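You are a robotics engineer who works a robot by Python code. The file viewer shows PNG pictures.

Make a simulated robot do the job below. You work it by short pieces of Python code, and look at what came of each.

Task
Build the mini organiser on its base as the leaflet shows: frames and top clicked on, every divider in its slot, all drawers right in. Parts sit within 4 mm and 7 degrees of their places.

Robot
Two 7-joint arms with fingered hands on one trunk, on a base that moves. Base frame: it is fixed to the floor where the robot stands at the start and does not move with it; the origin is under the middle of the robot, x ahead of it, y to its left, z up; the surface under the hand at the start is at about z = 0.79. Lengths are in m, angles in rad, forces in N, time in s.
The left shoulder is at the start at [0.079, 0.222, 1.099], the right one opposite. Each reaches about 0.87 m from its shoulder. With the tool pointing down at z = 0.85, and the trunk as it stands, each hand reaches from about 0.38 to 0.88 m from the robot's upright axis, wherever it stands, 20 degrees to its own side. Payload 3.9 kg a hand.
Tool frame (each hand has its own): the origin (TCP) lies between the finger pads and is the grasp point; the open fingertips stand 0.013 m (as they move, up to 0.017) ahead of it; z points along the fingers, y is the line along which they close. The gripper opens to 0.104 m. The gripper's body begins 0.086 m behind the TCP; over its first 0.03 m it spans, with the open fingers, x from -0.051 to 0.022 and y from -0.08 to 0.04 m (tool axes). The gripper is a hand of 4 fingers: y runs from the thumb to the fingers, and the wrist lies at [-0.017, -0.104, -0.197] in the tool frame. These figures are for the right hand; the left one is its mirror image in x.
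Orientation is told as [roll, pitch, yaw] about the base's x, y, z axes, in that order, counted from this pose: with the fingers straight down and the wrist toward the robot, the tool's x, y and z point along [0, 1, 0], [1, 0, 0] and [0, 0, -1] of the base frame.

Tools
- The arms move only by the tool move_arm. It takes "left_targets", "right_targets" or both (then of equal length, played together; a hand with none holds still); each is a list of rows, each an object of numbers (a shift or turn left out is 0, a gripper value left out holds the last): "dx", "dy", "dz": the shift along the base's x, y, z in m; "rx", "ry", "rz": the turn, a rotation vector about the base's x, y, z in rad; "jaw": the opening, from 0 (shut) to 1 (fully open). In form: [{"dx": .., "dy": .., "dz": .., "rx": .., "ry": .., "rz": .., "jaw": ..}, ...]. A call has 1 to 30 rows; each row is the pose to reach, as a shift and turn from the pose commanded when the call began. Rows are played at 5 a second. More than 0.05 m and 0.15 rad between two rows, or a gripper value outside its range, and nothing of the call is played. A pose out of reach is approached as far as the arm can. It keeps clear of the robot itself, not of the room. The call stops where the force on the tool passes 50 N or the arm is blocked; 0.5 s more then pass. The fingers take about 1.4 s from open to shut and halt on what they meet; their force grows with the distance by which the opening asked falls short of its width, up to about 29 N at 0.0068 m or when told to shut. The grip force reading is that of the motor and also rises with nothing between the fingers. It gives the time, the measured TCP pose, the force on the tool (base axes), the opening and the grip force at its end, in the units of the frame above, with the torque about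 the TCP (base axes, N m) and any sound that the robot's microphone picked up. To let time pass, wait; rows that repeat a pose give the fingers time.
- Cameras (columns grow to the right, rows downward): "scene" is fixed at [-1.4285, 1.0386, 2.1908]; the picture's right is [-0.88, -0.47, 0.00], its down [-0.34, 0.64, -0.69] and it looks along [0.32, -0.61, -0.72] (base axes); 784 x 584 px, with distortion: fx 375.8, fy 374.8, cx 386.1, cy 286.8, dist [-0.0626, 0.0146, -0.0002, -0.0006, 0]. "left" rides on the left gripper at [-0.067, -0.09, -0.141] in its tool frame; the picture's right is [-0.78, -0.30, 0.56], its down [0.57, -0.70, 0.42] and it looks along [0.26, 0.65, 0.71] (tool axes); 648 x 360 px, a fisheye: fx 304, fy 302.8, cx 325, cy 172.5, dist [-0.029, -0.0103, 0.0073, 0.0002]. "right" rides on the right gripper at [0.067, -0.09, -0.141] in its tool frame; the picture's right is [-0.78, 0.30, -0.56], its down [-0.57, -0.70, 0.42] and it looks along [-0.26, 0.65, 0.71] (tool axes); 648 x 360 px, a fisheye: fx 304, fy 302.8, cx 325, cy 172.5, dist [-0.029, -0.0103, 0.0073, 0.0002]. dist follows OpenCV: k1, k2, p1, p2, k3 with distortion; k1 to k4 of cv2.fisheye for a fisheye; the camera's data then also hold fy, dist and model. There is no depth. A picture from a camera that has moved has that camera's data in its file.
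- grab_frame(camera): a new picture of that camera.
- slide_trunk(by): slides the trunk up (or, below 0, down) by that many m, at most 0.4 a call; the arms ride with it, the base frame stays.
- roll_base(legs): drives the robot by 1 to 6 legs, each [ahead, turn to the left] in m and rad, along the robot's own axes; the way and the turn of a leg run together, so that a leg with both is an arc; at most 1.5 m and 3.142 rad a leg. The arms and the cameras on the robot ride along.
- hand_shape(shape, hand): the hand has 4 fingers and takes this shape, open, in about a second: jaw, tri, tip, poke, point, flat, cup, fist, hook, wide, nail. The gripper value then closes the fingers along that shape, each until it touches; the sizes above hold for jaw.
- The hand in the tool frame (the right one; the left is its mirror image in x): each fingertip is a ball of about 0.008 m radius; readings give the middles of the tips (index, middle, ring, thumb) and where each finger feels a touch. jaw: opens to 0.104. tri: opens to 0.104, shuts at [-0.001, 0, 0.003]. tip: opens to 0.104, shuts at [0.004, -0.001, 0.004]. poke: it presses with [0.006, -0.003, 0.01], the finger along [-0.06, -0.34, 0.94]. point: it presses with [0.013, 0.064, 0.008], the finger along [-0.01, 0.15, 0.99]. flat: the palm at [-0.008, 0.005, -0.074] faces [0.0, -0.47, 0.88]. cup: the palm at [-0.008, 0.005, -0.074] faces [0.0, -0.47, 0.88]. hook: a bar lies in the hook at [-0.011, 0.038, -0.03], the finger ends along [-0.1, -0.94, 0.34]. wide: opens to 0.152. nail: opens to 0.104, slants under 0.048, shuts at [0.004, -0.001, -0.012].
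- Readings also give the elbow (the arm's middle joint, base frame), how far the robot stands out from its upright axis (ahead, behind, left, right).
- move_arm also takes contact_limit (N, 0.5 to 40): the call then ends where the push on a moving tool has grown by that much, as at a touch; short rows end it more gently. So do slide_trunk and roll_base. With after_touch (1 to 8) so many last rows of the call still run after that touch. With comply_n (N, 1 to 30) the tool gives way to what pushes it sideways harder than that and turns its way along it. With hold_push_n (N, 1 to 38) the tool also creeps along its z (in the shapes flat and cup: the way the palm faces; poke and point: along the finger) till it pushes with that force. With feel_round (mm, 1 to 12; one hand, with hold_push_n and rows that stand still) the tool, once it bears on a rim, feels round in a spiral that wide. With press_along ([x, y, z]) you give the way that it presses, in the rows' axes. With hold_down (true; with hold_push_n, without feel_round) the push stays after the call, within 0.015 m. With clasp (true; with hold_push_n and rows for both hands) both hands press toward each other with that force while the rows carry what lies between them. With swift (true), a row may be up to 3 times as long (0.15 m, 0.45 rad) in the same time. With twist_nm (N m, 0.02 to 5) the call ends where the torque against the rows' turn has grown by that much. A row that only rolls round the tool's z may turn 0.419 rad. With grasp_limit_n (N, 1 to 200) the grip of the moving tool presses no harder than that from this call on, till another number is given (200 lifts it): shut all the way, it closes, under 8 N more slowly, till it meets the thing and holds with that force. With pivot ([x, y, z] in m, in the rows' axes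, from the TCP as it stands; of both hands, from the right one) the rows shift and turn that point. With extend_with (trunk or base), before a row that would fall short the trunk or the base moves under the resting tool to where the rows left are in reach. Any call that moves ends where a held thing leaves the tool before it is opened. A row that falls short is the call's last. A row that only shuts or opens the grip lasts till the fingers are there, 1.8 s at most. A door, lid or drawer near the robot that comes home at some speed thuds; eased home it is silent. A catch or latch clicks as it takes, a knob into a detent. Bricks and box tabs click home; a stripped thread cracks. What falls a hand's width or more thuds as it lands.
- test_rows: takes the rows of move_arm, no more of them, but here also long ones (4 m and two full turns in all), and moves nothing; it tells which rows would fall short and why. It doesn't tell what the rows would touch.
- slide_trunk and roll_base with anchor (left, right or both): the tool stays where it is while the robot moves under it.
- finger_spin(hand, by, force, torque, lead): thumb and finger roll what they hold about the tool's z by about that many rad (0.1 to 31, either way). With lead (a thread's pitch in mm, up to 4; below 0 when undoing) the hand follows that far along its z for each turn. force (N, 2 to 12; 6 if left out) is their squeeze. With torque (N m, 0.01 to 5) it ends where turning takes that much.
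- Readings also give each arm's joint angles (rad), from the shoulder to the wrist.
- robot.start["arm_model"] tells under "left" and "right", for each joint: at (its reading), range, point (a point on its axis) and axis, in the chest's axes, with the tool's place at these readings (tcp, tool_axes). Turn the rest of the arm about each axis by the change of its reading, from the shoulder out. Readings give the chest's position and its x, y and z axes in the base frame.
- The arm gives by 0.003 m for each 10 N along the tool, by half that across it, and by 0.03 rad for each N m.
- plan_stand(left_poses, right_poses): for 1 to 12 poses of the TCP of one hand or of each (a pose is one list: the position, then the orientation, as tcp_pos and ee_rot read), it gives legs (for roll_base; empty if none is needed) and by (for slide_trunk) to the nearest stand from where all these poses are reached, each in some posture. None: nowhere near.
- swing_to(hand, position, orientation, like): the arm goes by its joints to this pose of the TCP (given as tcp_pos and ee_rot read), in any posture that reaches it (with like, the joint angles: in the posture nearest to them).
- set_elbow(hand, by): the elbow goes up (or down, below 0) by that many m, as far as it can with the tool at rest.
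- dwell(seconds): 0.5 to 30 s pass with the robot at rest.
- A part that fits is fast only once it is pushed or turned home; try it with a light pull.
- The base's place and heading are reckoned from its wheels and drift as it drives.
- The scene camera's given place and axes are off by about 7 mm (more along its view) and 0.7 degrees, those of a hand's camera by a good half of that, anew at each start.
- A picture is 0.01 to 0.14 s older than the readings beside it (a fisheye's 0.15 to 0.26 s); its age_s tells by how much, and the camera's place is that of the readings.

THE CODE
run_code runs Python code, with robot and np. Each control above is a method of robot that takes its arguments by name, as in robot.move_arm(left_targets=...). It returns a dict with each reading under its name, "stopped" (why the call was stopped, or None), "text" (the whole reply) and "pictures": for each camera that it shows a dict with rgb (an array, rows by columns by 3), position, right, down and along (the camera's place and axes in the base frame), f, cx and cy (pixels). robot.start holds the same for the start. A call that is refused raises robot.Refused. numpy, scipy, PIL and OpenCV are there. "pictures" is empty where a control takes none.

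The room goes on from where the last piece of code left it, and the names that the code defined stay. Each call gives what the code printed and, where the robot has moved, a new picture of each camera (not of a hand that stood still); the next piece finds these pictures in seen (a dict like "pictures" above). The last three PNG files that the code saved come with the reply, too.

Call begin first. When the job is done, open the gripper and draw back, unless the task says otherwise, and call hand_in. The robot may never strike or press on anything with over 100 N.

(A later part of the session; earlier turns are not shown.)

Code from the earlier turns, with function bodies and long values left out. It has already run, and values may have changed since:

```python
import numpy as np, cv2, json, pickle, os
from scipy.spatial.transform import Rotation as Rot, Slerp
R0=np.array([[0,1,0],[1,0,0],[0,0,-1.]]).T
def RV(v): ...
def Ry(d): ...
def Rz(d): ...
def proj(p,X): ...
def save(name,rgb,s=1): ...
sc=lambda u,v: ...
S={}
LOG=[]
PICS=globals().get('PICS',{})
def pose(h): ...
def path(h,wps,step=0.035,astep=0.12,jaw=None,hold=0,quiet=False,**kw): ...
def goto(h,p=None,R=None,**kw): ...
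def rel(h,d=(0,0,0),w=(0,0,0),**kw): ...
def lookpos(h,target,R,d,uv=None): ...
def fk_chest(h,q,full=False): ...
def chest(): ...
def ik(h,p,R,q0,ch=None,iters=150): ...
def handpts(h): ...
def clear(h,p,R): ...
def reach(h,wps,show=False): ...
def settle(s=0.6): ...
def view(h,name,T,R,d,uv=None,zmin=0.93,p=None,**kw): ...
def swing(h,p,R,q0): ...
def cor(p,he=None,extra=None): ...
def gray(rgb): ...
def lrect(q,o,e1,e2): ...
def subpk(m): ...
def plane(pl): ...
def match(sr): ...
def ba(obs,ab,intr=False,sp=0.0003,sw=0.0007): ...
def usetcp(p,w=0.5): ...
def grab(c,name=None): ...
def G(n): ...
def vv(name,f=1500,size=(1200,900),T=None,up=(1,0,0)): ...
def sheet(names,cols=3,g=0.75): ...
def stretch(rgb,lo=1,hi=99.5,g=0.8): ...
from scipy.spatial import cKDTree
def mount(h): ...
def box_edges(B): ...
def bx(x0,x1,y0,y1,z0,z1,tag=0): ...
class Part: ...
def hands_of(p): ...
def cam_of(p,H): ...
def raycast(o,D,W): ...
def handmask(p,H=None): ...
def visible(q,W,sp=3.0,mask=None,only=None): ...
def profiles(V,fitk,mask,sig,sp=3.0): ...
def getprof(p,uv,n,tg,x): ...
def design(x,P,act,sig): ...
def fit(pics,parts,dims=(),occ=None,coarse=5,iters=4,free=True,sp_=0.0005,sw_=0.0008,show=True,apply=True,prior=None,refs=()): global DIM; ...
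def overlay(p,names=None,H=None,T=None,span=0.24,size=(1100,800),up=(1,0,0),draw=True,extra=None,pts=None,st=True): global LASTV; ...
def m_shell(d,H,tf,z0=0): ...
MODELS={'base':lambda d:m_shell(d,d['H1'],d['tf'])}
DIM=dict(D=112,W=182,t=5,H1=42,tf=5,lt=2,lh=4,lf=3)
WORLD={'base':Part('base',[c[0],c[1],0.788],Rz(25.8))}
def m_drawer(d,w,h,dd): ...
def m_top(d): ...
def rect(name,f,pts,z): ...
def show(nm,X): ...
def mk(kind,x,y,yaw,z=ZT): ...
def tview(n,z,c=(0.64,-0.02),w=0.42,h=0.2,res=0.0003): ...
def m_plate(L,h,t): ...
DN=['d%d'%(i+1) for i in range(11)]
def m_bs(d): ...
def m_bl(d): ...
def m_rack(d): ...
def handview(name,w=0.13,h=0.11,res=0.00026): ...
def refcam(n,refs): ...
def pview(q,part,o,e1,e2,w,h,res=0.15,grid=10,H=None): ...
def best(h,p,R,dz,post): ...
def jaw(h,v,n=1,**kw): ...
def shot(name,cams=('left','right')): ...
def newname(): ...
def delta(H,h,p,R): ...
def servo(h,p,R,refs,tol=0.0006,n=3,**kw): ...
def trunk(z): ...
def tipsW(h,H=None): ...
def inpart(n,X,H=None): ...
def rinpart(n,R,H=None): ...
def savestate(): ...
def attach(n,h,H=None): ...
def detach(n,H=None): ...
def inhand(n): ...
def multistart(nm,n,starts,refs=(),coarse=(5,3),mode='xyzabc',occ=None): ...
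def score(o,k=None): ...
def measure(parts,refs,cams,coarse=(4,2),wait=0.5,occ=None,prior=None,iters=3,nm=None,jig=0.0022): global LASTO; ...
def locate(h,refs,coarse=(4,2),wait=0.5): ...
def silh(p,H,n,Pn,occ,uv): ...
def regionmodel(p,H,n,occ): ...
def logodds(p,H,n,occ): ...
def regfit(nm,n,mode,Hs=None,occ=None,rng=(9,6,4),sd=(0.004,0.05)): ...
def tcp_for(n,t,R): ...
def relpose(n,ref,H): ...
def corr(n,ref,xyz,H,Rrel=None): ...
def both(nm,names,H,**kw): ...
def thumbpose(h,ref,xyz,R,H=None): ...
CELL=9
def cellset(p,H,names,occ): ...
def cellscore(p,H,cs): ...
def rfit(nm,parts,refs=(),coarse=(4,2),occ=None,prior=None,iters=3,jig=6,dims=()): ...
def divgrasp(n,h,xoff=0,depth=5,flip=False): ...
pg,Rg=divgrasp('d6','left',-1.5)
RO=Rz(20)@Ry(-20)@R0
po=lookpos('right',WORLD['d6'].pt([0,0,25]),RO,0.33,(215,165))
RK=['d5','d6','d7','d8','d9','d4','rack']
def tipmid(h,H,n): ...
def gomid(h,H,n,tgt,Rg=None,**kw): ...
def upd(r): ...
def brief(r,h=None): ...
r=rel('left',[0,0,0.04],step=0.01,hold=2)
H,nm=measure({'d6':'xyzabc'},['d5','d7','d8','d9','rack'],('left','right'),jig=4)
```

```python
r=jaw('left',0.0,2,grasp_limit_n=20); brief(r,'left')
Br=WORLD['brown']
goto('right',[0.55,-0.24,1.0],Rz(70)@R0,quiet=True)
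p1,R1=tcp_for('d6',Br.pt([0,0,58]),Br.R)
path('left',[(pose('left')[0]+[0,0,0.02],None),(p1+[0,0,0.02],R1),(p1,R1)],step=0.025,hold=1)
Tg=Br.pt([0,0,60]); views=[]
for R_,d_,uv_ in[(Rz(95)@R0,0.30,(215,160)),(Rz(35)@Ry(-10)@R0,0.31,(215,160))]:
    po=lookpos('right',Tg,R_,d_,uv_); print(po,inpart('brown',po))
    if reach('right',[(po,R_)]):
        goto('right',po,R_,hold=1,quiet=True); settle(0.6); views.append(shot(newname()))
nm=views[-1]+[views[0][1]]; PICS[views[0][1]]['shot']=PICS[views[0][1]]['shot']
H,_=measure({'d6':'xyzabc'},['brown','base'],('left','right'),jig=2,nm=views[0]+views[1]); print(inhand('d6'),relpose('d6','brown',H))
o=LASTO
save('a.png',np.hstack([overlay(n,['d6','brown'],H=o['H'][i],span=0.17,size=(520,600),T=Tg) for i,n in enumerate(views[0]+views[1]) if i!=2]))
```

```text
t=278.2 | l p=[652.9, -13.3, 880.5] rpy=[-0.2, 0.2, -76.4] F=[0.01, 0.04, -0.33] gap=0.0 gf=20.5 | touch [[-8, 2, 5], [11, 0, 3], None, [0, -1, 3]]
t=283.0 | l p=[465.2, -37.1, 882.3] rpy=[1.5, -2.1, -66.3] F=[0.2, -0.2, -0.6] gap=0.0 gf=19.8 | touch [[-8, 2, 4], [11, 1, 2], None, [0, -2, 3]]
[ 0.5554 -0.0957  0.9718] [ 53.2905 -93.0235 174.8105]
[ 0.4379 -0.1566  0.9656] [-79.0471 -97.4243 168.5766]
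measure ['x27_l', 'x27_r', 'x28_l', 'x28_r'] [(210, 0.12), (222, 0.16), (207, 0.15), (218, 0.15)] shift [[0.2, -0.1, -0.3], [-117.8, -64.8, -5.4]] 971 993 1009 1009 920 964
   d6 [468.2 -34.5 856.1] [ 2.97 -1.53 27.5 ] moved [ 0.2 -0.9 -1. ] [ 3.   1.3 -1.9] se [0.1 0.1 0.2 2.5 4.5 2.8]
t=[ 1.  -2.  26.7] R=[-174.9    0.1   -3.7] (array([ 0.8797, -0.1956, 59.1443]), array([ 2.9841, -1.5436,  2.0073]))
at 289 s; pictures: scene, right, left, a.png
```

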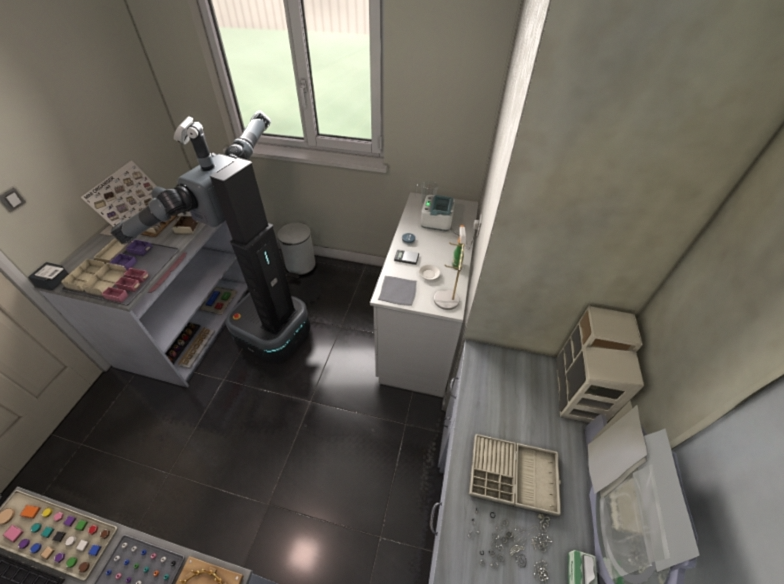

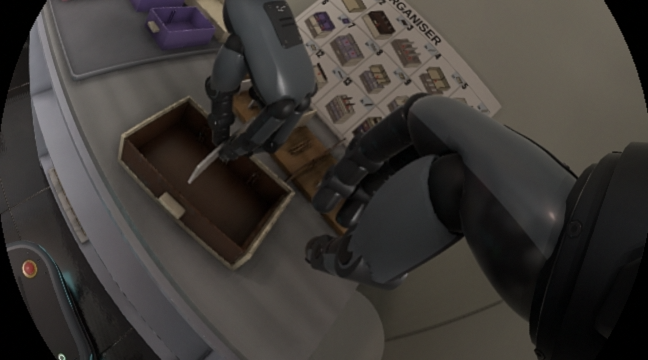

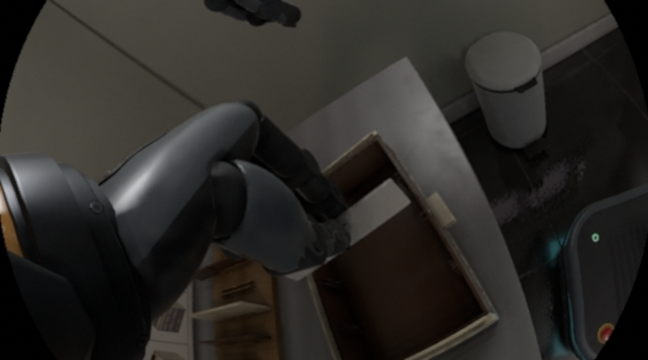

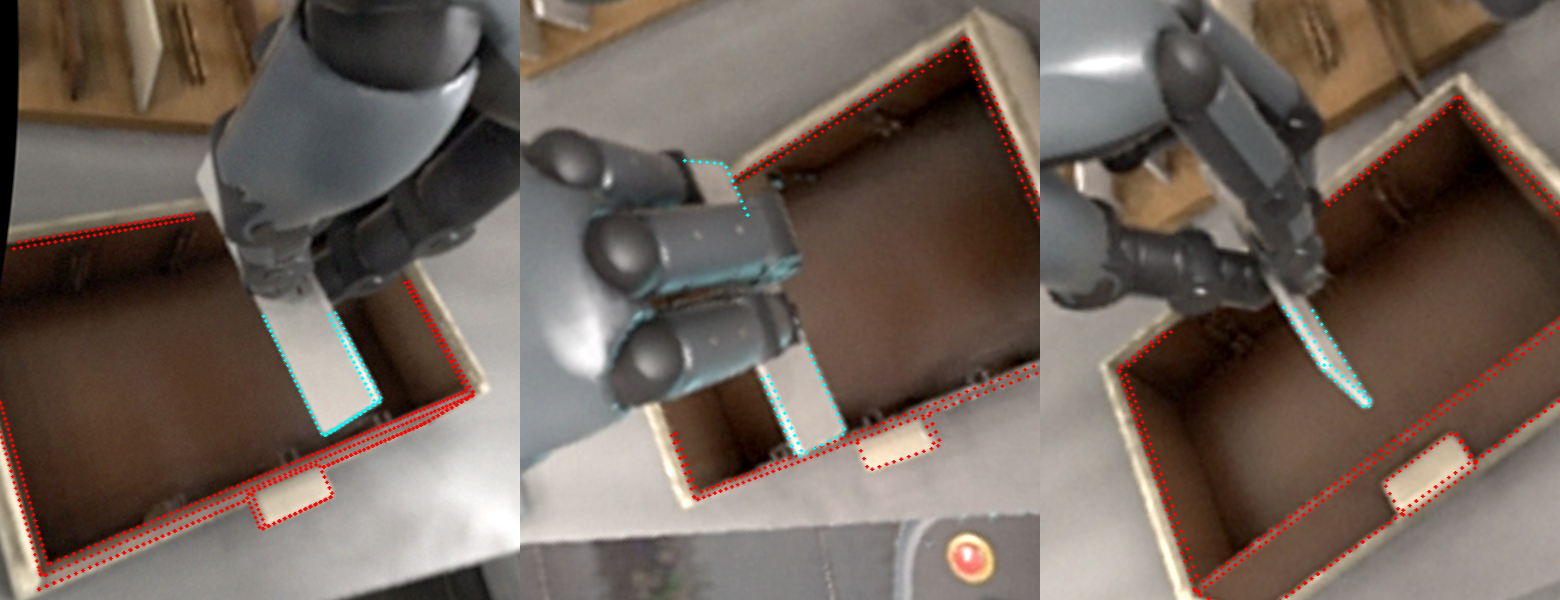

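```python
def ribs_x(xw,ys,z0,z1,d,sg):
    B=[]
    for y in ys:
        for s in(1,-1): B.append(bx(xw,xw+sg*d['rp'],y+s*(d['rc']-d['rt']/2),y+s*(d['rc']+d['rt']/2),z0,z1))
    return B
def m_brownr(d):
    xi=d['bd']/2-d['dt']; ys=(-d['rs'],0,d['rs'])
    return m_drawer(d,d['bw'],d['bh'],d['bd'])+ribs_x(xi,ys,2,d['rz'],d,-1)+ribs_x(-xi,ys,2,d['rz'],d,1)
MODELS['brownr']=m_brownr
DIM.update(rs=42,rc=2.5,rt=1.8,rp=5,rz=31)
keep=dict(WORLD); WORLD.clear(); WORLD['b']=mk('brownr',388.8,285.8,13.64,0.7943)
ps=['br0','br1','t3','t0','pu0']
o=fit(ps,{'b':'xyzc'},dims=['bh','bw','bd','dt'],coarse=0,iters=4)
Hs=o['H']
def ribcells(p,H):
    cs=cellset(p,H,['b'],None); q=cam_of(p,H)
    X=np.array([[sx*46,y,z] for sx in(1,-1) for y in(-42,0,42) for z in(8,16,24,31)],float); u=proj(q,WORLD['b'].pt(X))
    m=np.array([np.linalg.norm(u-(c*CELL+4),axis=1).min()<9 for c in cs['c']]); cs['c']=cs['c'][m]
    k=cKDTree(u).query(np.c_[cs['u'],cs['v']])[0]<22; cs['u']=cs['u'][k]; cs['v']=cs['v'][k]; cs['D']=cs['D'].reshape(-1,4,3)[k].reshape(-1,3); return cs
CS=[ribcells(PICS[n],H) for n,H in zip(ps,Hs)]
for it in range(2):
  for k,rg in dict(rs=np.arange(41,43.1,0.3),rz=np.arange(27,35.1,1),rp=np.arange(3,7.1,0.5),rc=np.arange(2,3.3,0.15),rt=np.arange(1,3.1,0.25)).items():
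    sc=[]
    for v in rg: DIM[k]=float(v); sc.append(sum(cellscore(PICS[n],H,c) for n,H,c in zip(ps,Hs,CS)))
    DIM[k]=float(rg[int(np.argmax(sc))])
    if it: print(k,round(DIM[k],2),np.round(sc,1))
save('a.png',np.hstack([overlay(n,['b'],H=Hs[i],T=WORLD['b'].pt(x),span=0.06,size=(500,500)) for i,n,x in[(0,'br0',[46,0,22]),(1,'br1',[-46,0,25]),(1,'br1',[46,42,22])]]))
WORLD.clear(); WORLD.update(keep)
```

```text
b brownr t=[388.6 285.4 799.1] rpy=[ 0.   0.  13.6] d [-0.2 -0.4  4.8  0.   0.  -0.6] se [0.2 0.3 0.8 0.  0.  0.6]
{'bh': '30.97+-0.55', 'bw': '167.77+-0.36', 'bd': '103.65+-0.24', 'dt': '2.14+-0.06'}
pics [(282, 0.15), (305, 0.14), (161, 0.19), (106, 0.13), (228, 0.1)] hand shift [0.6, 0.7, 0.7, 0.7, 0.8]
rs 41.9 [175.8 178.1 179.2 179.9 179.7 178.4 176.  173.2]
rz 27.0 [179.9 174.5 170.2 168.4 167.5 166.1 164.1 162.  160.2]
rp 5.0 [164.3 168.8 173.4 177.8 180.5 179.9 177.9 175.9 174.4]
rc 2.75 [172.3 173.9 176.8 178.7 179.9 180.9 180.5 179.9 178.8]
rt 2.5 [173.3 175.7 177.8 179.3 179.8 180.2 180.9 180.3 179.9]
at 289 s; pictures: a.png
```

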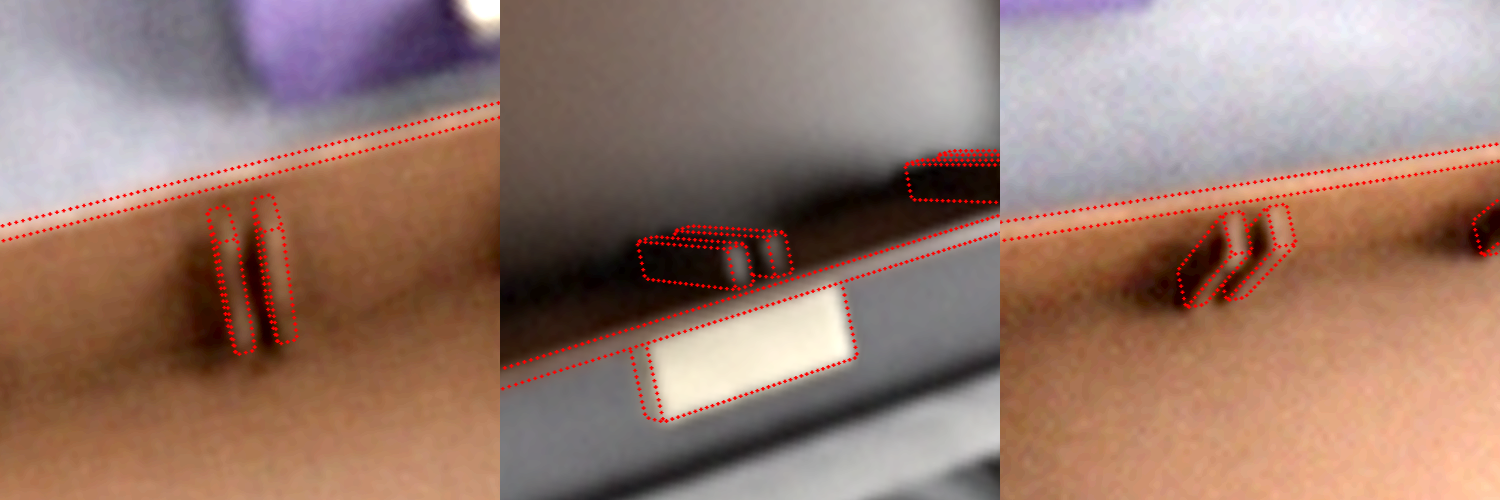

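```python
DIM.update(bh=37,bw=167.2,bd=103.5,dt=2.3,rz=31,rc=2.6,rt=2.0)
keep=dict(WORLD); WORLD.clear(); WORLD['b']=mk('brownr',388.8,285.8,13.64,0.7943)
o=fit(ps,{'b':'xyzc'},dims=['hzf','hh','hl','hw'],coarse=0,iters=5,prior={'hzf':0.02})
Hs=o['H']; CS=[ribcells(PICS[n],H) for n,H in zip(ps,Hs)]
for it in range(2):
  for k,rg in dict(rz=np.arange(25,35.1,1),rs=np.arange(41,43.1,0.3),rp=np.arange(3,7.1,0.5),rc=np.arange(2,3.3,0.15),rt=np.arange(1,3.1,0.25)).items():
    sc=[]
    for v in rg: DIM[k]=float(v); sc.append(sum(cellscore(PICS[n],H,c) for n,H,c in zip(ps,Hs,CS)))
    DIM[k]=float(rg[int(np.argmax(sc))])
    if it: print(k,round(DIM[k],2),np.round(sc,1))
save('a.png',np.hstack([overlay(n,['b'],H=Hs[i],T=WORLD['b'].pt(x),span=0.06,size=(500,400)) for i,n,x in[(0,'br0',[46,0,22]),(1,'br1',[-46,0,25]),(1,'br1',[46,42,22])]]))
WORLD.clear(); WORLD.update(keep)
```

```text
b brownr t=[388.5 285.7 794.2] rpy=[ 0.    0.   13.61] d [-0.3 -0.1 -0.1  0.   0.  -0.6] se [0.2 0.2 0.3 0.  0.  0.6]
{'hzf': '65.61+-1.25', 'hh': '4.00+-1.24', 'hl': '11.99+-0.13', 'hw': '27.30+-0.23'}
pics [(283, 0.15), (302, 0.14), (157, 0.18), (105, 0.11), (224, 0.08)] hand shift [0.8, 0.7, 0.9, 1.0, 0.6]
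rz 32.0 [170.4 173.3 175.8 177.8 180.6 185.5 191.4 195.1 191.9 185.6 181.6]
rs 41.9 [186.6 190.1 193.5 195.1 192.7 188.6 185.2 181.5]
rp 5.0 [172.  178.7 186.2 192.1 195.1 194.2 191.3 188.  185.1]
rc 2.6 [187.1 189.9 192.9 194.6 195.5 195.1 193.7 191.4 189.1]
rt 2.25 [186.7 189.4 192.4 194.6 195.  195.5 195.4 194.8 193.8]
at 289 s; pictures: a.png
```

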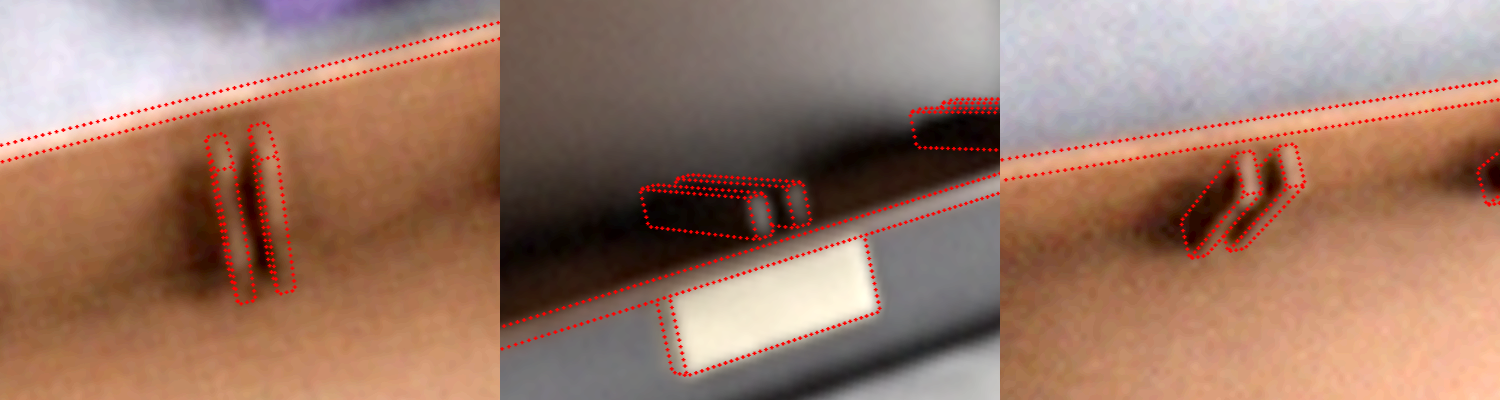

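```python
DIM.update(rs=41.85,rc=2.65,rt=2.0,rp=5,rz=32,hw=27.5,hh=4.5,hzf=65)
WORLD['brown'].kind='brownr'
po=lookpos('right',Br.pt([0,0,50]),Rz(90)@Ry(-8)@R0,0.30,(215,160)); goto('right',po,Rz(90)@Ry(-8)@R0,quiet=True,hold=1)
def ends(n,ref,H):
    L=WORLD[n].boxes()[:,3].max()*1000; E=inpart(ref,WORLD[n].pt([[-L,0,0],[L,0,0]],H),H); return E
def report(n,ref,H):
    t,a=relpose(n,ref,H); E=ends(n,ref,H); print('   rel',np.round(t,2),np.round(a,2),'ends',np.round(E[0],2),np.round(E[1],2)); return t,a,E
def quick(n,refs,cams=('left','right'),prior=None,wait=0.5):
    if wait: settle(wait)
    nm=shot(newname(),cams); P0=WORLD[n].copy()
    o=fit(nm,{n:'xyzabc'},refs=refs,coarse=[2.5],iters=3,show=False,sp_=0.001,sw_=0.0013,prior={n:prior or [0.0005]*3+[0.008]*3})
    H={}
    for i,x in enumerate(nm): H={**o['H'][i],**H}
    for i,x in enumerate(nm): H[PICS[x]['cam']]=o['H'][i][PICS[x]['cam']]
    for x in nm: PICS[x]['H']=H
    print(nm[0],[None if not d else round(float(np.sqrt((d['w']*d['off']**2).sum()/d['w'].sum())),2) for d in o['ds']],inhand(n),end='')
    return H,nm
H,nm=quick('d6',['brown','base']); report('d6','brown',H)
d,w=corr('d6','brown',[0,0,48],H); rel('left',d,w,step=0.005,hold=1,quiet=True)
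H,nm=quick('d6',['brown','base']); report('d6','brown',H)
for dy in(0.5,0.5,0.5,-0.5,-0.5,-0.5,-0.5):
    rel('left',Br.R@[0,dy*1e-3,0],hold=1,quiet=True)
    H,nm=quick('d6',['brown','base']); report('d6','brown',H)
```

```text
x29_l [0.12, 0.15] t=[ 1.1 -2.1 27.1] R=[-174.2    0.2   -3.3]   rel [ 1.37 -0.04 58.54] [ 3.77 -1.68  1.59] ends [-47.26  -1.39  57.11] [50.    1.31 59.96]
x30_l [0.13, 0.14] t=[ 1.2 -2.2 27. ] R=[-174.     0.3   -3.2]   rel [-0.22  0.07 48.92] [-0.19  0.07 -0.22] ends [-48.89   0.26  48.97] [48.46 -0.11 48.86]
x31_l [0.13, 0.14] t=[ 1.2 -2.2 27. ] R=[-173.9    0.2   -3.2]   rel [-0.07  1.06 48.73] [-0.14  0.11 -0.21] ends [-48.74   1.24  48.83] [48.6   0.89 48.63]
x32_l [0.13, 0.14] t=[ 1.2 -2.2 27. ] R=[-173.9    0.2   -3.2]   rel [-0.08  0.98 48.74] [-0.15  0.1  -0.21] ends [-48.75   1.15  48.82] [48.59  0.8  48.66]
x33_l [0.12, 0.14] t=[ 1.3 -2.2 27. ] R=[-173.9    0.2   -3.1]   rel [ 0.24  1.91 48.51] [-0.15  0.13 -0.22] ends [-48.43   2.1   48.63] [48.91  1.73 48.4 ]
x34_l [0.14, 0.13] t=[ 1.5 -2.9 26.8] R=[-173.9   -0.7   -2. ]   rel [ 0.38  2.55 48.66] [-0.16  0.96 -1.53] ends [-48.27   3.84  49.47] [49.03  1.25 47.85]
x35_l [0.14, 0.14] t=[ 1.3 -2.9 26.8] R=[-173.7   -0.7   -1.8]   rel [-0.6   2.43 48.45] [ 0.06  0.95 -1.7 ] ends [-49.24   3.88  49.26] [48.04  0.99 47.64]
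x36_l [0.13, 0.14] t=[ 1.1 -2.9 26.7] R=[-173.6   -0.7   -1.6]   rel [-0.83  1.3  49.39] [ 0.16  0.86 -1.89] ends [-49.47   2.9   50.12] [47.81 -0.31 48.66]
x37_l [0.13, 0.14] t=[ 1.  -2.9 26.8] R=[-173.5   -0.6   -1.6]   rel [-0.53  0.42 49.06] [ 0.29  0.85 -1.91] ends [-49.17   2.04  49.78] [48.11 -1.2  48.33]
at 301 s; pictures: scene, right, left
```

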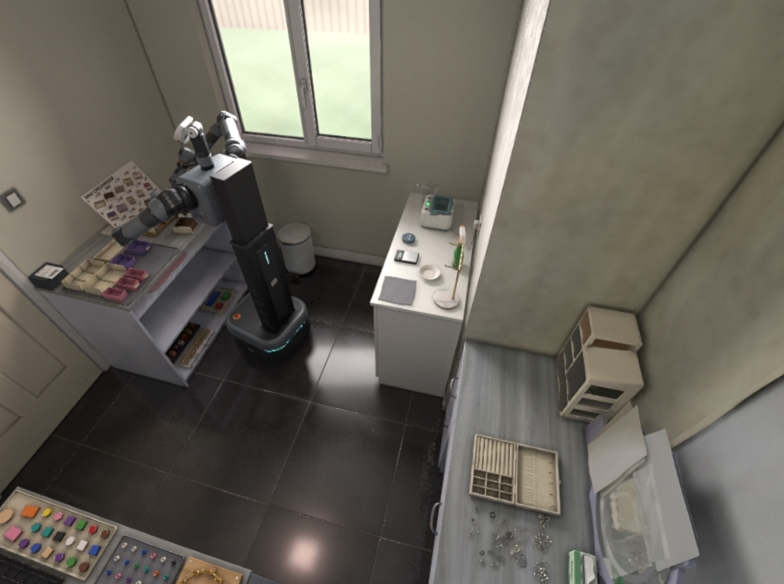

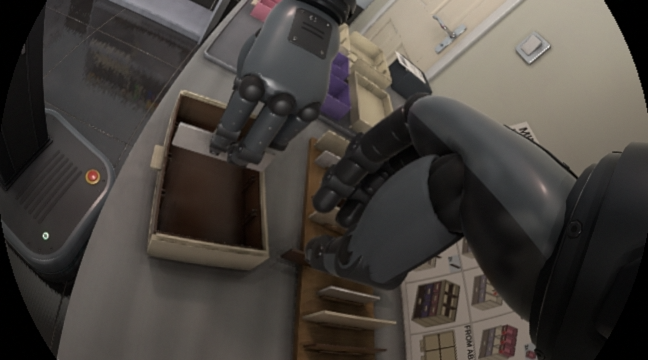

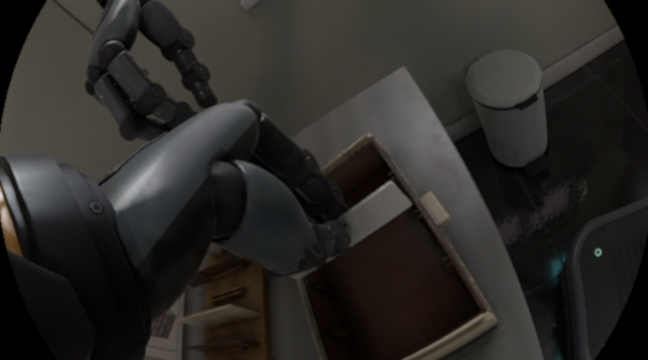

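```python
Pa=Part('gl',[0.0012,-0.0022,0.027],Rot.from_euler('xyz',[-173.9,0.2,-3.2],degrees=True).as_matrix(),'left'); Pb=WORLD['d6'].copy()
ims=[]
for P_,n in((Pa,'x33'),(Pb,'x37')):
    WORLD['d6']=P_; H=PICS[n+'_l']['H']
    ims.append(np.hstack([overlay(n+'_l',['d6'],H=H,span=0.07,size=(600,480),T=P_.pt([-28,0,15],H)),overlay(n+'_r',['d6'],H=H,span=0.12,size=(820,480),T=P_.pt([0,0,15],H),up=(0,0,1))]))
save('a.png',np.vstack(ims))
for n in('x29','x33','x34','x37'):
    p=PICS[n+'_l']; print(n,np.round(np.asarray(p['rgb'])[172:215,398,1].astype(float)).astype(int)[3:40])
```

```text
x29 [  9  12  21  24  18  13  10   8   7  11  28  60  90 102 107 109 107 105 107 106 106 106 107 107 106 106 106 105 105 105 104 104 104 105 107 105  95]
x33 [ 50  48  42  34  24  17  12  10   9  13  28  55  81  93  99 100  98  97  98  99  98  98  98  97  97  96  96  97  95  94  94  93  94  96  97  97  85]
x34 [50 46 38 30 22 15 10  8  9 10 14 28 44 67 86 98 98 96 97 97 97 97 96 95 96 95 95 94 94 94 94 94 93 92 94 94 94]
x37 [ 65  57  51  46  38  29  21  17  13  13  19  33  57  81  98 109 109 108 107 108 107 107 107 107 106 107 107 106 105 106 104 104 102 103 104 103 104]
at 301 s; pictures: a.png
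```

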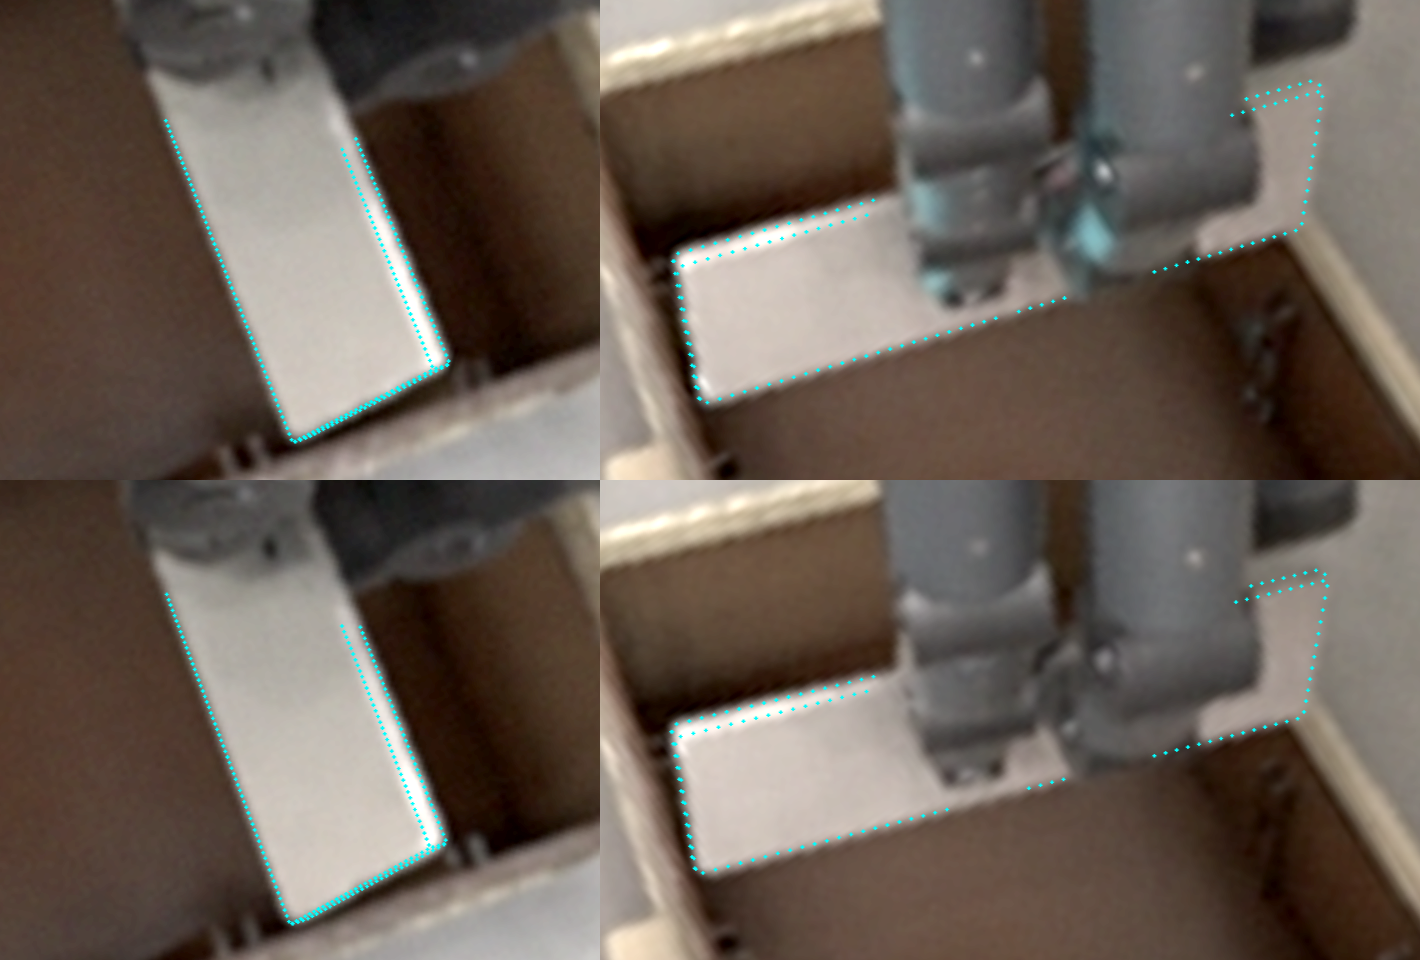

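```python
def align(n,ref,refs,xyz,Rrel=None,tolx=0.45,toly=0.4,tries=6,cams=('left','right'),H=None,dz=1.0,tola=1.0):
    h=WORLD[n].hand; Rr=np.eye(3) if Rrel is None else Rrel
    for i in range(tries+1):
        if H is None or i>0: H,nm=quick(n,refs,cams)
        else: nm=None
        t,a,E=report(n,ref,H); e=(E-np.array(xyz))@Rr; c=e.mean(0)
        ang=Rot.from_matrix(Rr.T@WORLD[ref].world(H)[1].T@WORLD[n].world(H)[1]).as_rotvec(degrees=True)
        ok=abs(c[0])<tolx and np.abs(e[:,1]).max()<toly and abs(c[2])<2.5 and np.abs(ang[:2]).max()<tola
        if ok or i==tries: return H,nm,ok
        d,w=corr(n,ref,xyz,H,Rrel); assert np.linalg.norm(d)<0.03
        g=1.0 if np.linalg.norm(d[:2])>0.0015 or np.linalg.norm(w)>0.015 else 0.7
        d=d*[g,g,1 if abs(c[2])>1.5 else 0]
        rel(h,d,w*g,step=0.005,hold=1,quiet=True)
BR=['brown','base']
H,nm,ok=align('d6','brown',BR,[0,0,41]); print(ok)
if ok:
    r=rel('left',[0,0,-0.017],step=0.003,contact_limit=1.8,hold=1)
    H,nm=quick('d6',BR); report('d6','brown',H)
```

```text
x38_l [0.13, 0.14] t=[ 1.2 -2.9 26.7] R=[-173.5   -0.7   -1.6]   rel [-0.28  0.49 48.93] [ 0.29  0.87 -1.92] ends [-48.92   2.12  49.68] [48.36 -1.14 48.19]
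x39_l [0.16, 0.15] t=[ 1.  -2.9 26.7] R=[-173.6   -0.6   -1.6]   rel [ 0.93  0.12 41.25] [-0.22 -0.18  0.11] ends [-47.74   0.02  41.1 ] [49.6   0.21 41.4 ]
x40_l [0.15, 0.14] t=[ 1.  -2.9 26.8] R=[-173.6   -0.7   -1.6]   rel [-0.09  0.04 41.16] [-0.13 -0.18  0.11] ends [-48.76  -0.05  41.01] [48.58  0.13 41.32]
True
t=305.3 | l p=[465.3, -35.0, 847.6] rpy=[0.9, -6.0, -66.2] F=[0.7, 0.0, 0.7] gap=0.0 gf=19.8 | touch [[-6, 1, 4], [11, 0, 3], None, [0, -3, 4]]
x41_l [0.17, 0.13] t=[ 0.8 -2.8 27.1] R=[-174.    -0.7   -1.8]   rel [-0.17  0.01 23.42] [-0.02 -0.02  0.18] ends [-48.85  -0.15  23.4 ] [48.5   0.16 23.44]
at 306 s; pictures: scene, left
```

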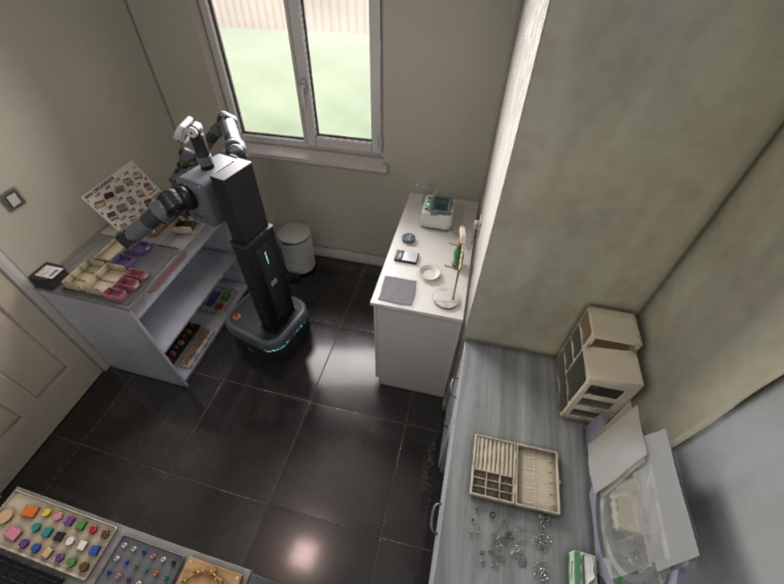

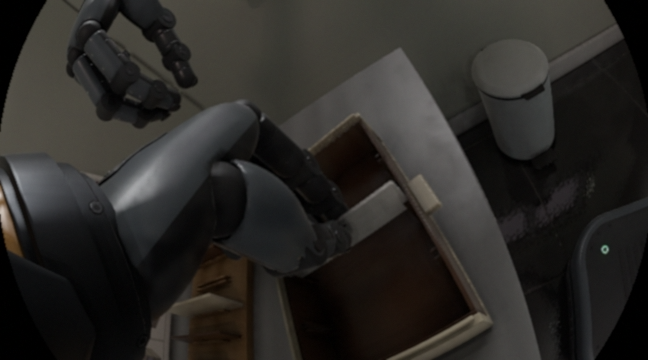

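```python
r=rel('left',[0,0,-0.023],step=0.004,contact_limit=4,hold=1)
H,nm=quick('d6',BR); report('d6','brown',H); detach('d6',H)
r=jaw('left',0.07,2); brief(r,'left')
r=rel('left',[0,0,0.045],step=0.01,hold=1,contact_limit=3)
H,nm=measure({'d6':'xyzabc','brown':'xyc'},['base'],('left','right'),coarse=(2,),jig=0); report('d6','brown',H); print(relpose('brown','base',H))
save('a.png',both(nm,['d6','brown'],H,span=0.17))
```

```text
t=307.9 | STOP: stopped in row 7 (left hand): the force on the tool changed by as much as was asked; the commanded pose now li | l p=[464.9, -36.0, 826.8] rpy=[0.9, -6.1, -66.2] F=[0.2, -1.1, 1.0] gap=0.0 gf=20.3 | touch [[-7, 1, 3], [11, 0, 3], None, [1, -2, 3]]
x42_l [0.16, 0.14] t=[ 0.8 -2.9 26.7] R=[-174.    -0.7   -1.8]   rel [-0.65 -0.41  3.19] [-0.1   0.07  0.11] ends [-49.32  -0.51   3.25] [48.02 -0.31  3.13]
t=309.9 | l p=[465.1, -36.1, 826.3] rpy=[0.9, -6.1, -66.2] F=[-0.1, -0.09, 0.35] gap=7.2 gf=0.1
t=312.1 | l p=[464.5, -35.5, 870.2] rpy=[0.9, -6.1, -66.2] F=[0.1, 0.4, -0.1] gap=7.2 gf=0.0
measure ['x43_l', 'x43_r'] [(269, 0.12), (239, 0.13)] shift [[0.5, 0.6, -0.3], [1.8, 0.6, -0.1]] 580 580 544 544
   d6 [466.8 -35.3 800.3] [ 0.14 -0.12 25.61] moved [-0.   0.   0.1] [ 0.3 -0.1  0. ] se [9.  4.3 0.1 3.1 3.  2.1]
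   brown [467.6 -34.7 797. ] [-0.01  0.01 25.72] moved [ 0.3 -0.   0. ] [0.  0.  0.2] se [0.1 0.1 0.  0.  0.  2. ]
   rel [-0.91 -0.2   3.26] [ 0.16 -0.13 -0.11] ends [-49.58  -0.11   3.16] [47.77 -0.29  3.37]
(array([-2.1157,  0.6393,  4.    ]), array([-0.    , -0.    ,  0.1709]))
at 313 s; pictures: scene, left, a.png
```

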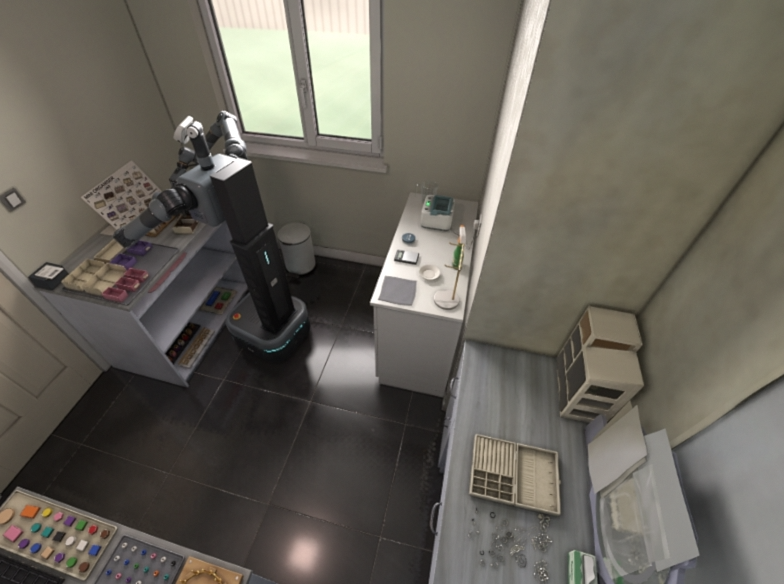

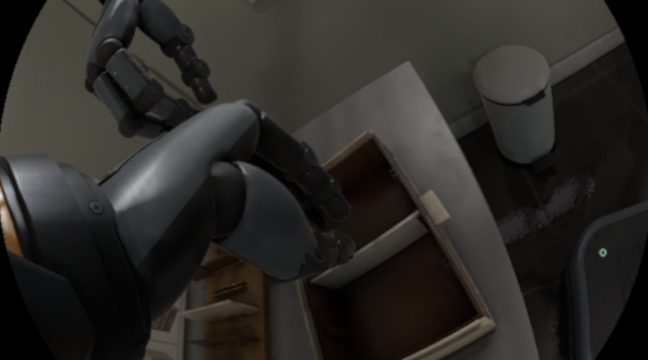

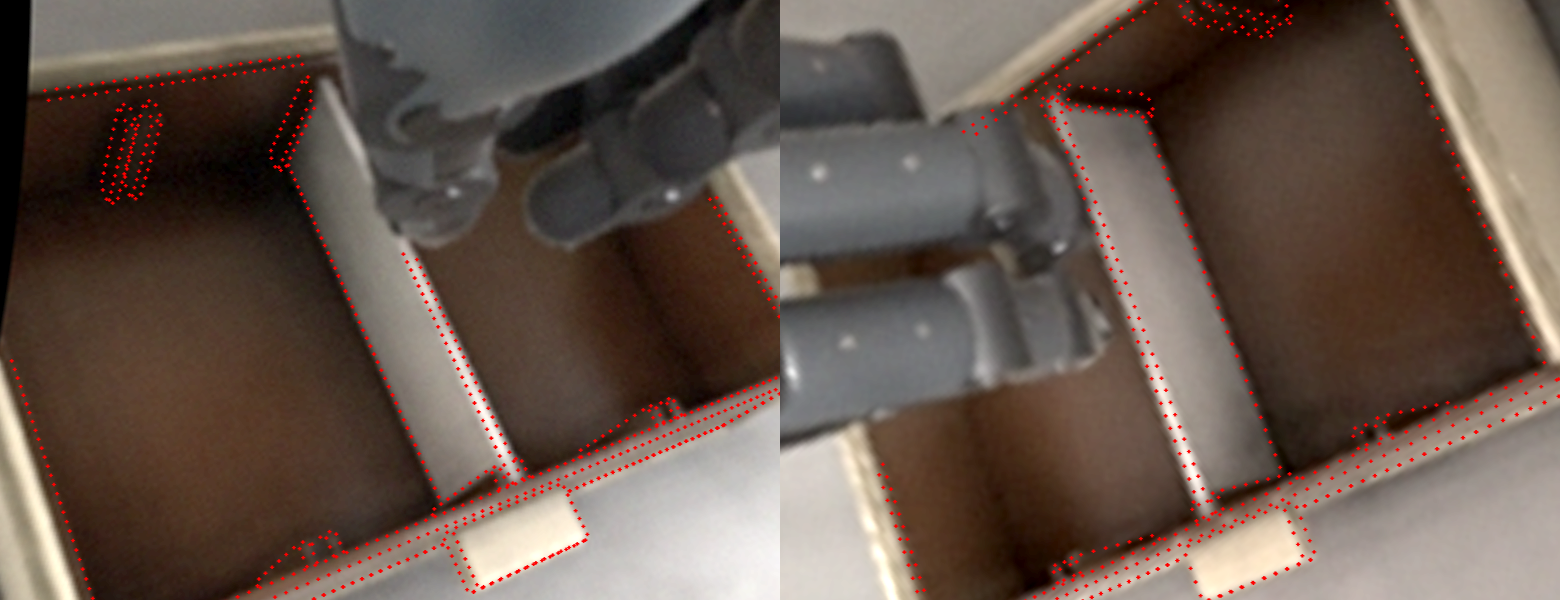

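```python
lib=r'''
def divgrasp(n,h,xoff=0,depth=5,flip=False):
    P=WORLD[n]; Hh=P.boxes()[:,5].max()*1000; a=(-90 if h=='left' else 90)+(180 if flip else 0)
    return P.pt([xoff,0,Hh-depth+3]),P.R@Rz(a)@R0
def tipmid(h,H,n):
    T=inpart(n,tipsW(h,H)); return (T[3]+(T[0]+T[1])/2)/2
def gomid(h,H,n,tgt,Rg=None,**kw):
    m=tipmid(h,H,n); d=WORLD[n].R@(np.array(tgt)-m)*1e-3
    w=np.zeros(3) if Rg is None else Rot.from_matrix(Rg@H[h][1].T).as_rotvec()
    return rel(h,d,w,hold=1,**kw)
def inrack():
    return [n for n in DN if WORLD[n].hand is None and np.abs(inpart('rack',WORLD[n].t)-[0,0,8])[[0,2]].max()<8]
def approach_div(n,h,xoff=0,yoff=0,depth=5.5,open_=0.05,lean=0,Rg=None):
    pg,Rg0=divgrasp(n,h,xoff); Hh=WORLD[n].boxes()[:,5].max()*1000
    if Rg is None: Rg=RV(WORLD[n].R[:,1]*np.radians(lean))@Rg0
    refs=sorted(inrack(),key=lambda m:np.linalg.norm(WORLD[m].t-WORLD[n].t))[:5]+['rack']
    p0=pose(h)[0]; zt=max(p0[2],pg[2]+0.07)
    wps=[([p0[0],p0[1],zt],pose(h)[1]),([pg[0],pg[1],zt],Rg),(pg+[0,0,0.035],Rg)]
    assert reach(h,wps+[(pg,Rg)])
    path(h,wps,step=0.03,jaw=open_,hold=1,quiet=True); settle(1.0)
    H,_=locate(h,refs); gomid(h,H,n,[xoff,yoff,Hh+10],Rg,step=0.006,contact_limit=2.5,quiet=True)
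    for i in range(3):
        H,_=locate(h,refs,coarse=(2,)); m=tipmid(h,H,n); print('  mid',m,'gap',S[h+'_finger_gap'])
        if abs(m[1]-yoff)<0.7: break
        gomid(h,H,n,[m[0],m[1]+(yoff-m[1])*0.7,m[2]],quiet=True)
    r=gomid(h,H,n,[xoff,m[1],Hh-depth],step=0.004,contact_limit=2.5)
    H,nm=locate(h,refs,coarse=(2,)); print('  mid',tipmid(h,H,n)); return H,nm,refs
def take_div(n,h,H,force=20):
    r=jaw(h,0.0,3,grasp_limit_n=10); brief(r,h); attach(n,h,H)
    r=rel(h,[0,0,0.014],step=0.004,hold=1,contact_limit=6)
    if r['stopped']: return False
    r=rel(h,[0,0,0.045],step=0.012,hold=1,quiet=True); r=jaw(h,0.0,2,grasp_limit_n=force); brief(r,h); return True
def observe(h,T,R,d=0.30,uv=None):
    uv=uv or ((215,160) if h=='right' else (435,165)); po=lookpos(h,T,R,d,uv)
    assert reach(h,[(po,R)]); goto(h,po,R,quiet=True,hold=1); return po
def carry(n,ref,xyz,Rrel=None,up=0.02,step=0.025):
    h=WORLD[n].hand; p1,R1=tcp_for(n,WORLD[ref].pt(xyz),WORLD[ref].R@(np.eye(3) if Rrel is None else Rrel)); p0,Rn=pose(h); z=max(p0[2],p1[2]+up)
    wps=[([p0[0],p0[1],z],Rn),([p1[0],p1[1],z],R1),(p1,R1)]; assert reach(h,wps)
    return path(h,wps,step=step,hold=1)
'''
open('lib16.py','w').write(lib); exec(lib)
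WORLD['d6']=Part('gl',WORLD['brown'].pt([-0.5,-0.1,3.1]),WORLD['brown'].R); savestate()
H,nm,refs=approach_div('d2','left',xoff=-1,yoff=0.7,depth=5)
save('a.png',overlay(nm,['d2','d1','d3'],H=H,span=0.15,size=(800,600)))
```

```text
locate x44_l 381 rms 0.11 shift [ 1.  -0.4  0.3] [-0.1   0.02  0.06] 153 153
locate x45_l 400 rms 0.12 shift [ 1.8  1.1 -0.1] [0.01 0.1  0.01] 142 142
  mid [-1.0461  0.1453 38.2415] gap 0.0053
t=320.5 | l p=[621.4, 112.4, 827.4] rpy=[0.1, 0.0, -76.7] F=[0.0, 0.0, -0.7] gap=5.3 gf=0.0
locate x46_l 381 rms 0.15 shift [ 1.  -0.4  0.4] [0.07 0.1  0.03] 102 102
  mid [-1.5003  0.601  24.4576]
at 321 s; pictures: scene, left, a.png
```

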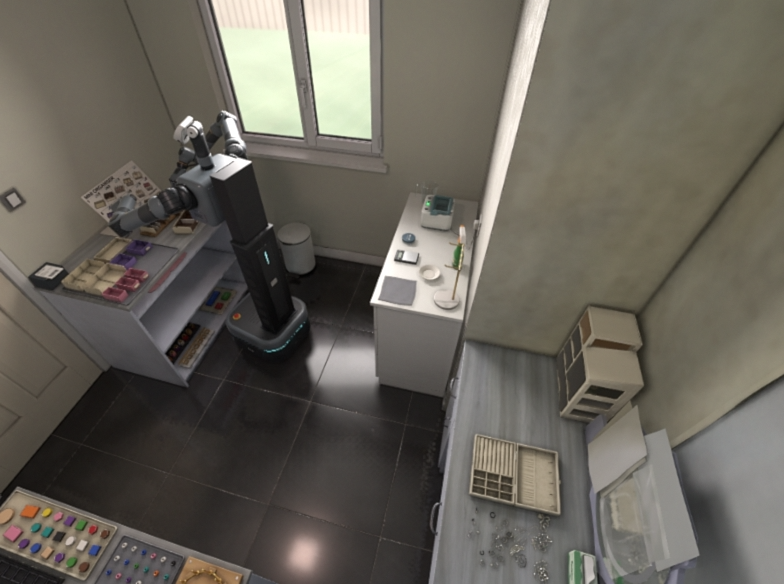

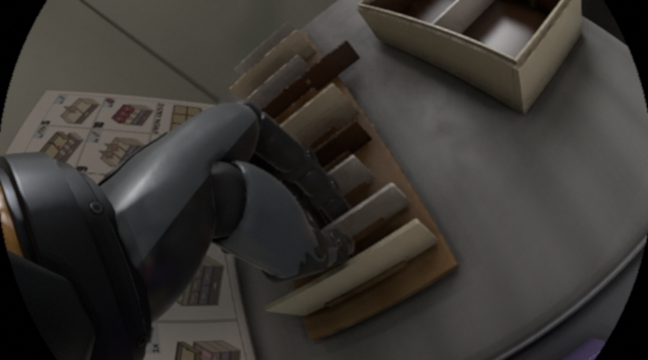

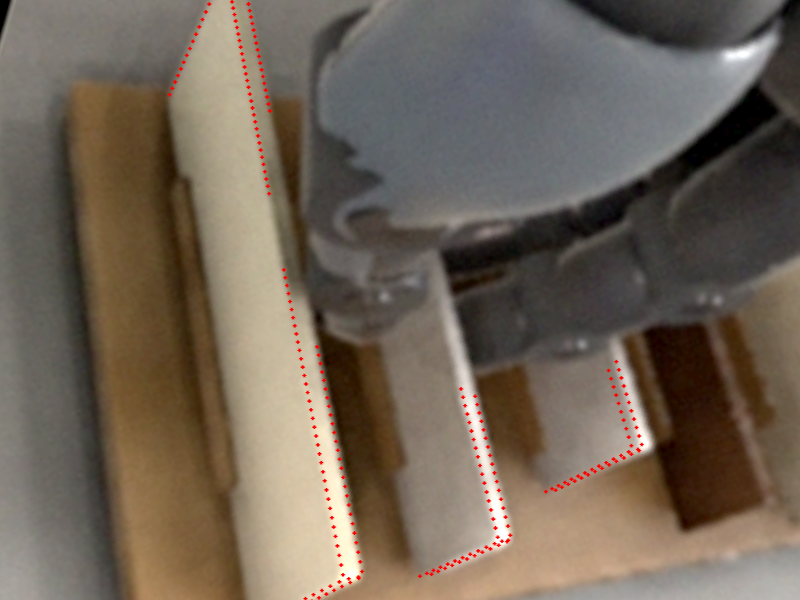

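```python
assert take_div('d2','left',H)
Br=WORLD['brown']; BR=['brown','base','d6']
carry('d2','brown',[0,41.85,58])
observe('right',Br.pt([0,41.85,50]),Rz(90)@Ry(-8)@R0)
H,nm=measure({'d2':'xyzabc'},BR,('left','right'),jig=3); print(inhand('d2'))
H,nm2,ok=align('d2','brown',BR,[0,41.85,41],H=H); print(ok)
save('a.png',both(nm2,['d2','brown'],H,span=0.15,size=(700,500)))
```

```text
t=322.5 | l p=[621.5, 112.2, 827.6] rpy=[0.1, 0.0, -76.7] F=[0.15, -0.5, 0.04] gap=0.0 gf=10.2 | touch [[-7, 1, 4], [10, 1, 4], None, [0, -2, 2]]
t=323.7 | l p=[621.5, 111.6, 841.6] rpy=[0.1, 0.0, -76.7] F=[-0.1, -0.4, -0.1] gap=0.0 gf=9.8 | touch [[-7, 1, 4], [11, 1, 3], None, [0, -2, 3]]
t=325.5 | l p=[622.1, 110.1, 888.1] rpy=[0.1, 0.0, -76.7] F=[-0.09, 0.39, -0.14] gap=0.0 gf=20.3 | touch [[-7, 1, 3], [12, 0, 3], None, [1, 0, 2]]
t=328.1 | l p=[447.4, 4.7, 881.6] rpy=[0.1, -0.1, -64.5] F=[-0.6, 0.0, -1.3] gap=0.0 gf=19.9 | touch [[-7, 2, 3], [11, 1, 4], None, [0, -1, 3]]
measure ['x47_l', 'x47_r'] [(318, 0.14), (275, 0.12)] shift [[1.8, 0.9, -0.4], [0.8, 0.8, -0.9]] 694 719 666 718 651 683 674
   d2 [449.4   9.2 855.1] [ 4.97 -0.31 27.75] moved [-0.4 -3.2 -1. ] [ 5.3  0.  -1.9] se [0.2 0.1 0.2 3.  5.2 4.1]
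t=[ 1.8 -2.3 27. ] R=[-174.8    0.1   -2.2]
   rel [ 2.71 47.44 58.14] [ 4.98 -0.32  2.03] ends [-45.93  45.72  57.87] [51.35 49.16 58.41]
x48_l [0.17, 0.13] t=[ 1.8 -2.6 26.6] R=[-174.9    0.1   -2.2]   rel [-0.65 40.6  41.12] [-0.17  0.2   0.34] ends [-49.32  40.31  41.3 ] [48.02 40.89 40.95]
x49_l [0.17, 0.13] t=[ 1.8 -2.6 26.6] R=[-174.9    0.1   -2.3]   rel [-0.6  41.56 41.01] [-0.23  0.17 -0.11] ends [-49.27  41.65  41.15] [48.07 41.46 40.86]
x50_l [0.17, 0.13] t=[ 1.8 -2.6 26.6] R=[-174.9    0.    -2.3]   rel [ 0.7  42.06 40.68] [ 0.13 -0.07 -0.17] ends [-47.98  42.2   40.61] [49.37 41.91 40.74]
x51_l [0.17, 0.13] t=[ 1.8 -2.7 26.4] R=[-175.    -0.3   -1.7]   rel [-0.28 42.09 40.64] [ 0.13  0.18 -0.73] ends [-48.95  42.71  40.79] [48.39 41.47 40.48]
x52_l [0.16, 0.13] t=[ 1.8 -2.7 26.5] R=[-174.9   -0.5   -1.6]   rel [ 0.04 41.98 40.39] [ 0.19  0.39 -0.39] ends [-48.64  42.3   40.72] [48.71 41.65 40.05]
x53_l [0.18, 0.13] t=[ 1.8 -2.6 26.6] R=[-174.8   -0.3   -1.6]   rel [-0.16 41.58 41.  ] [-0.15 -0.15  0.13] ends [-48.83  41.47  40.87] [48.52 41.7  41.13]
True
at 337 s; pictures: scene, right, left, a.png
```

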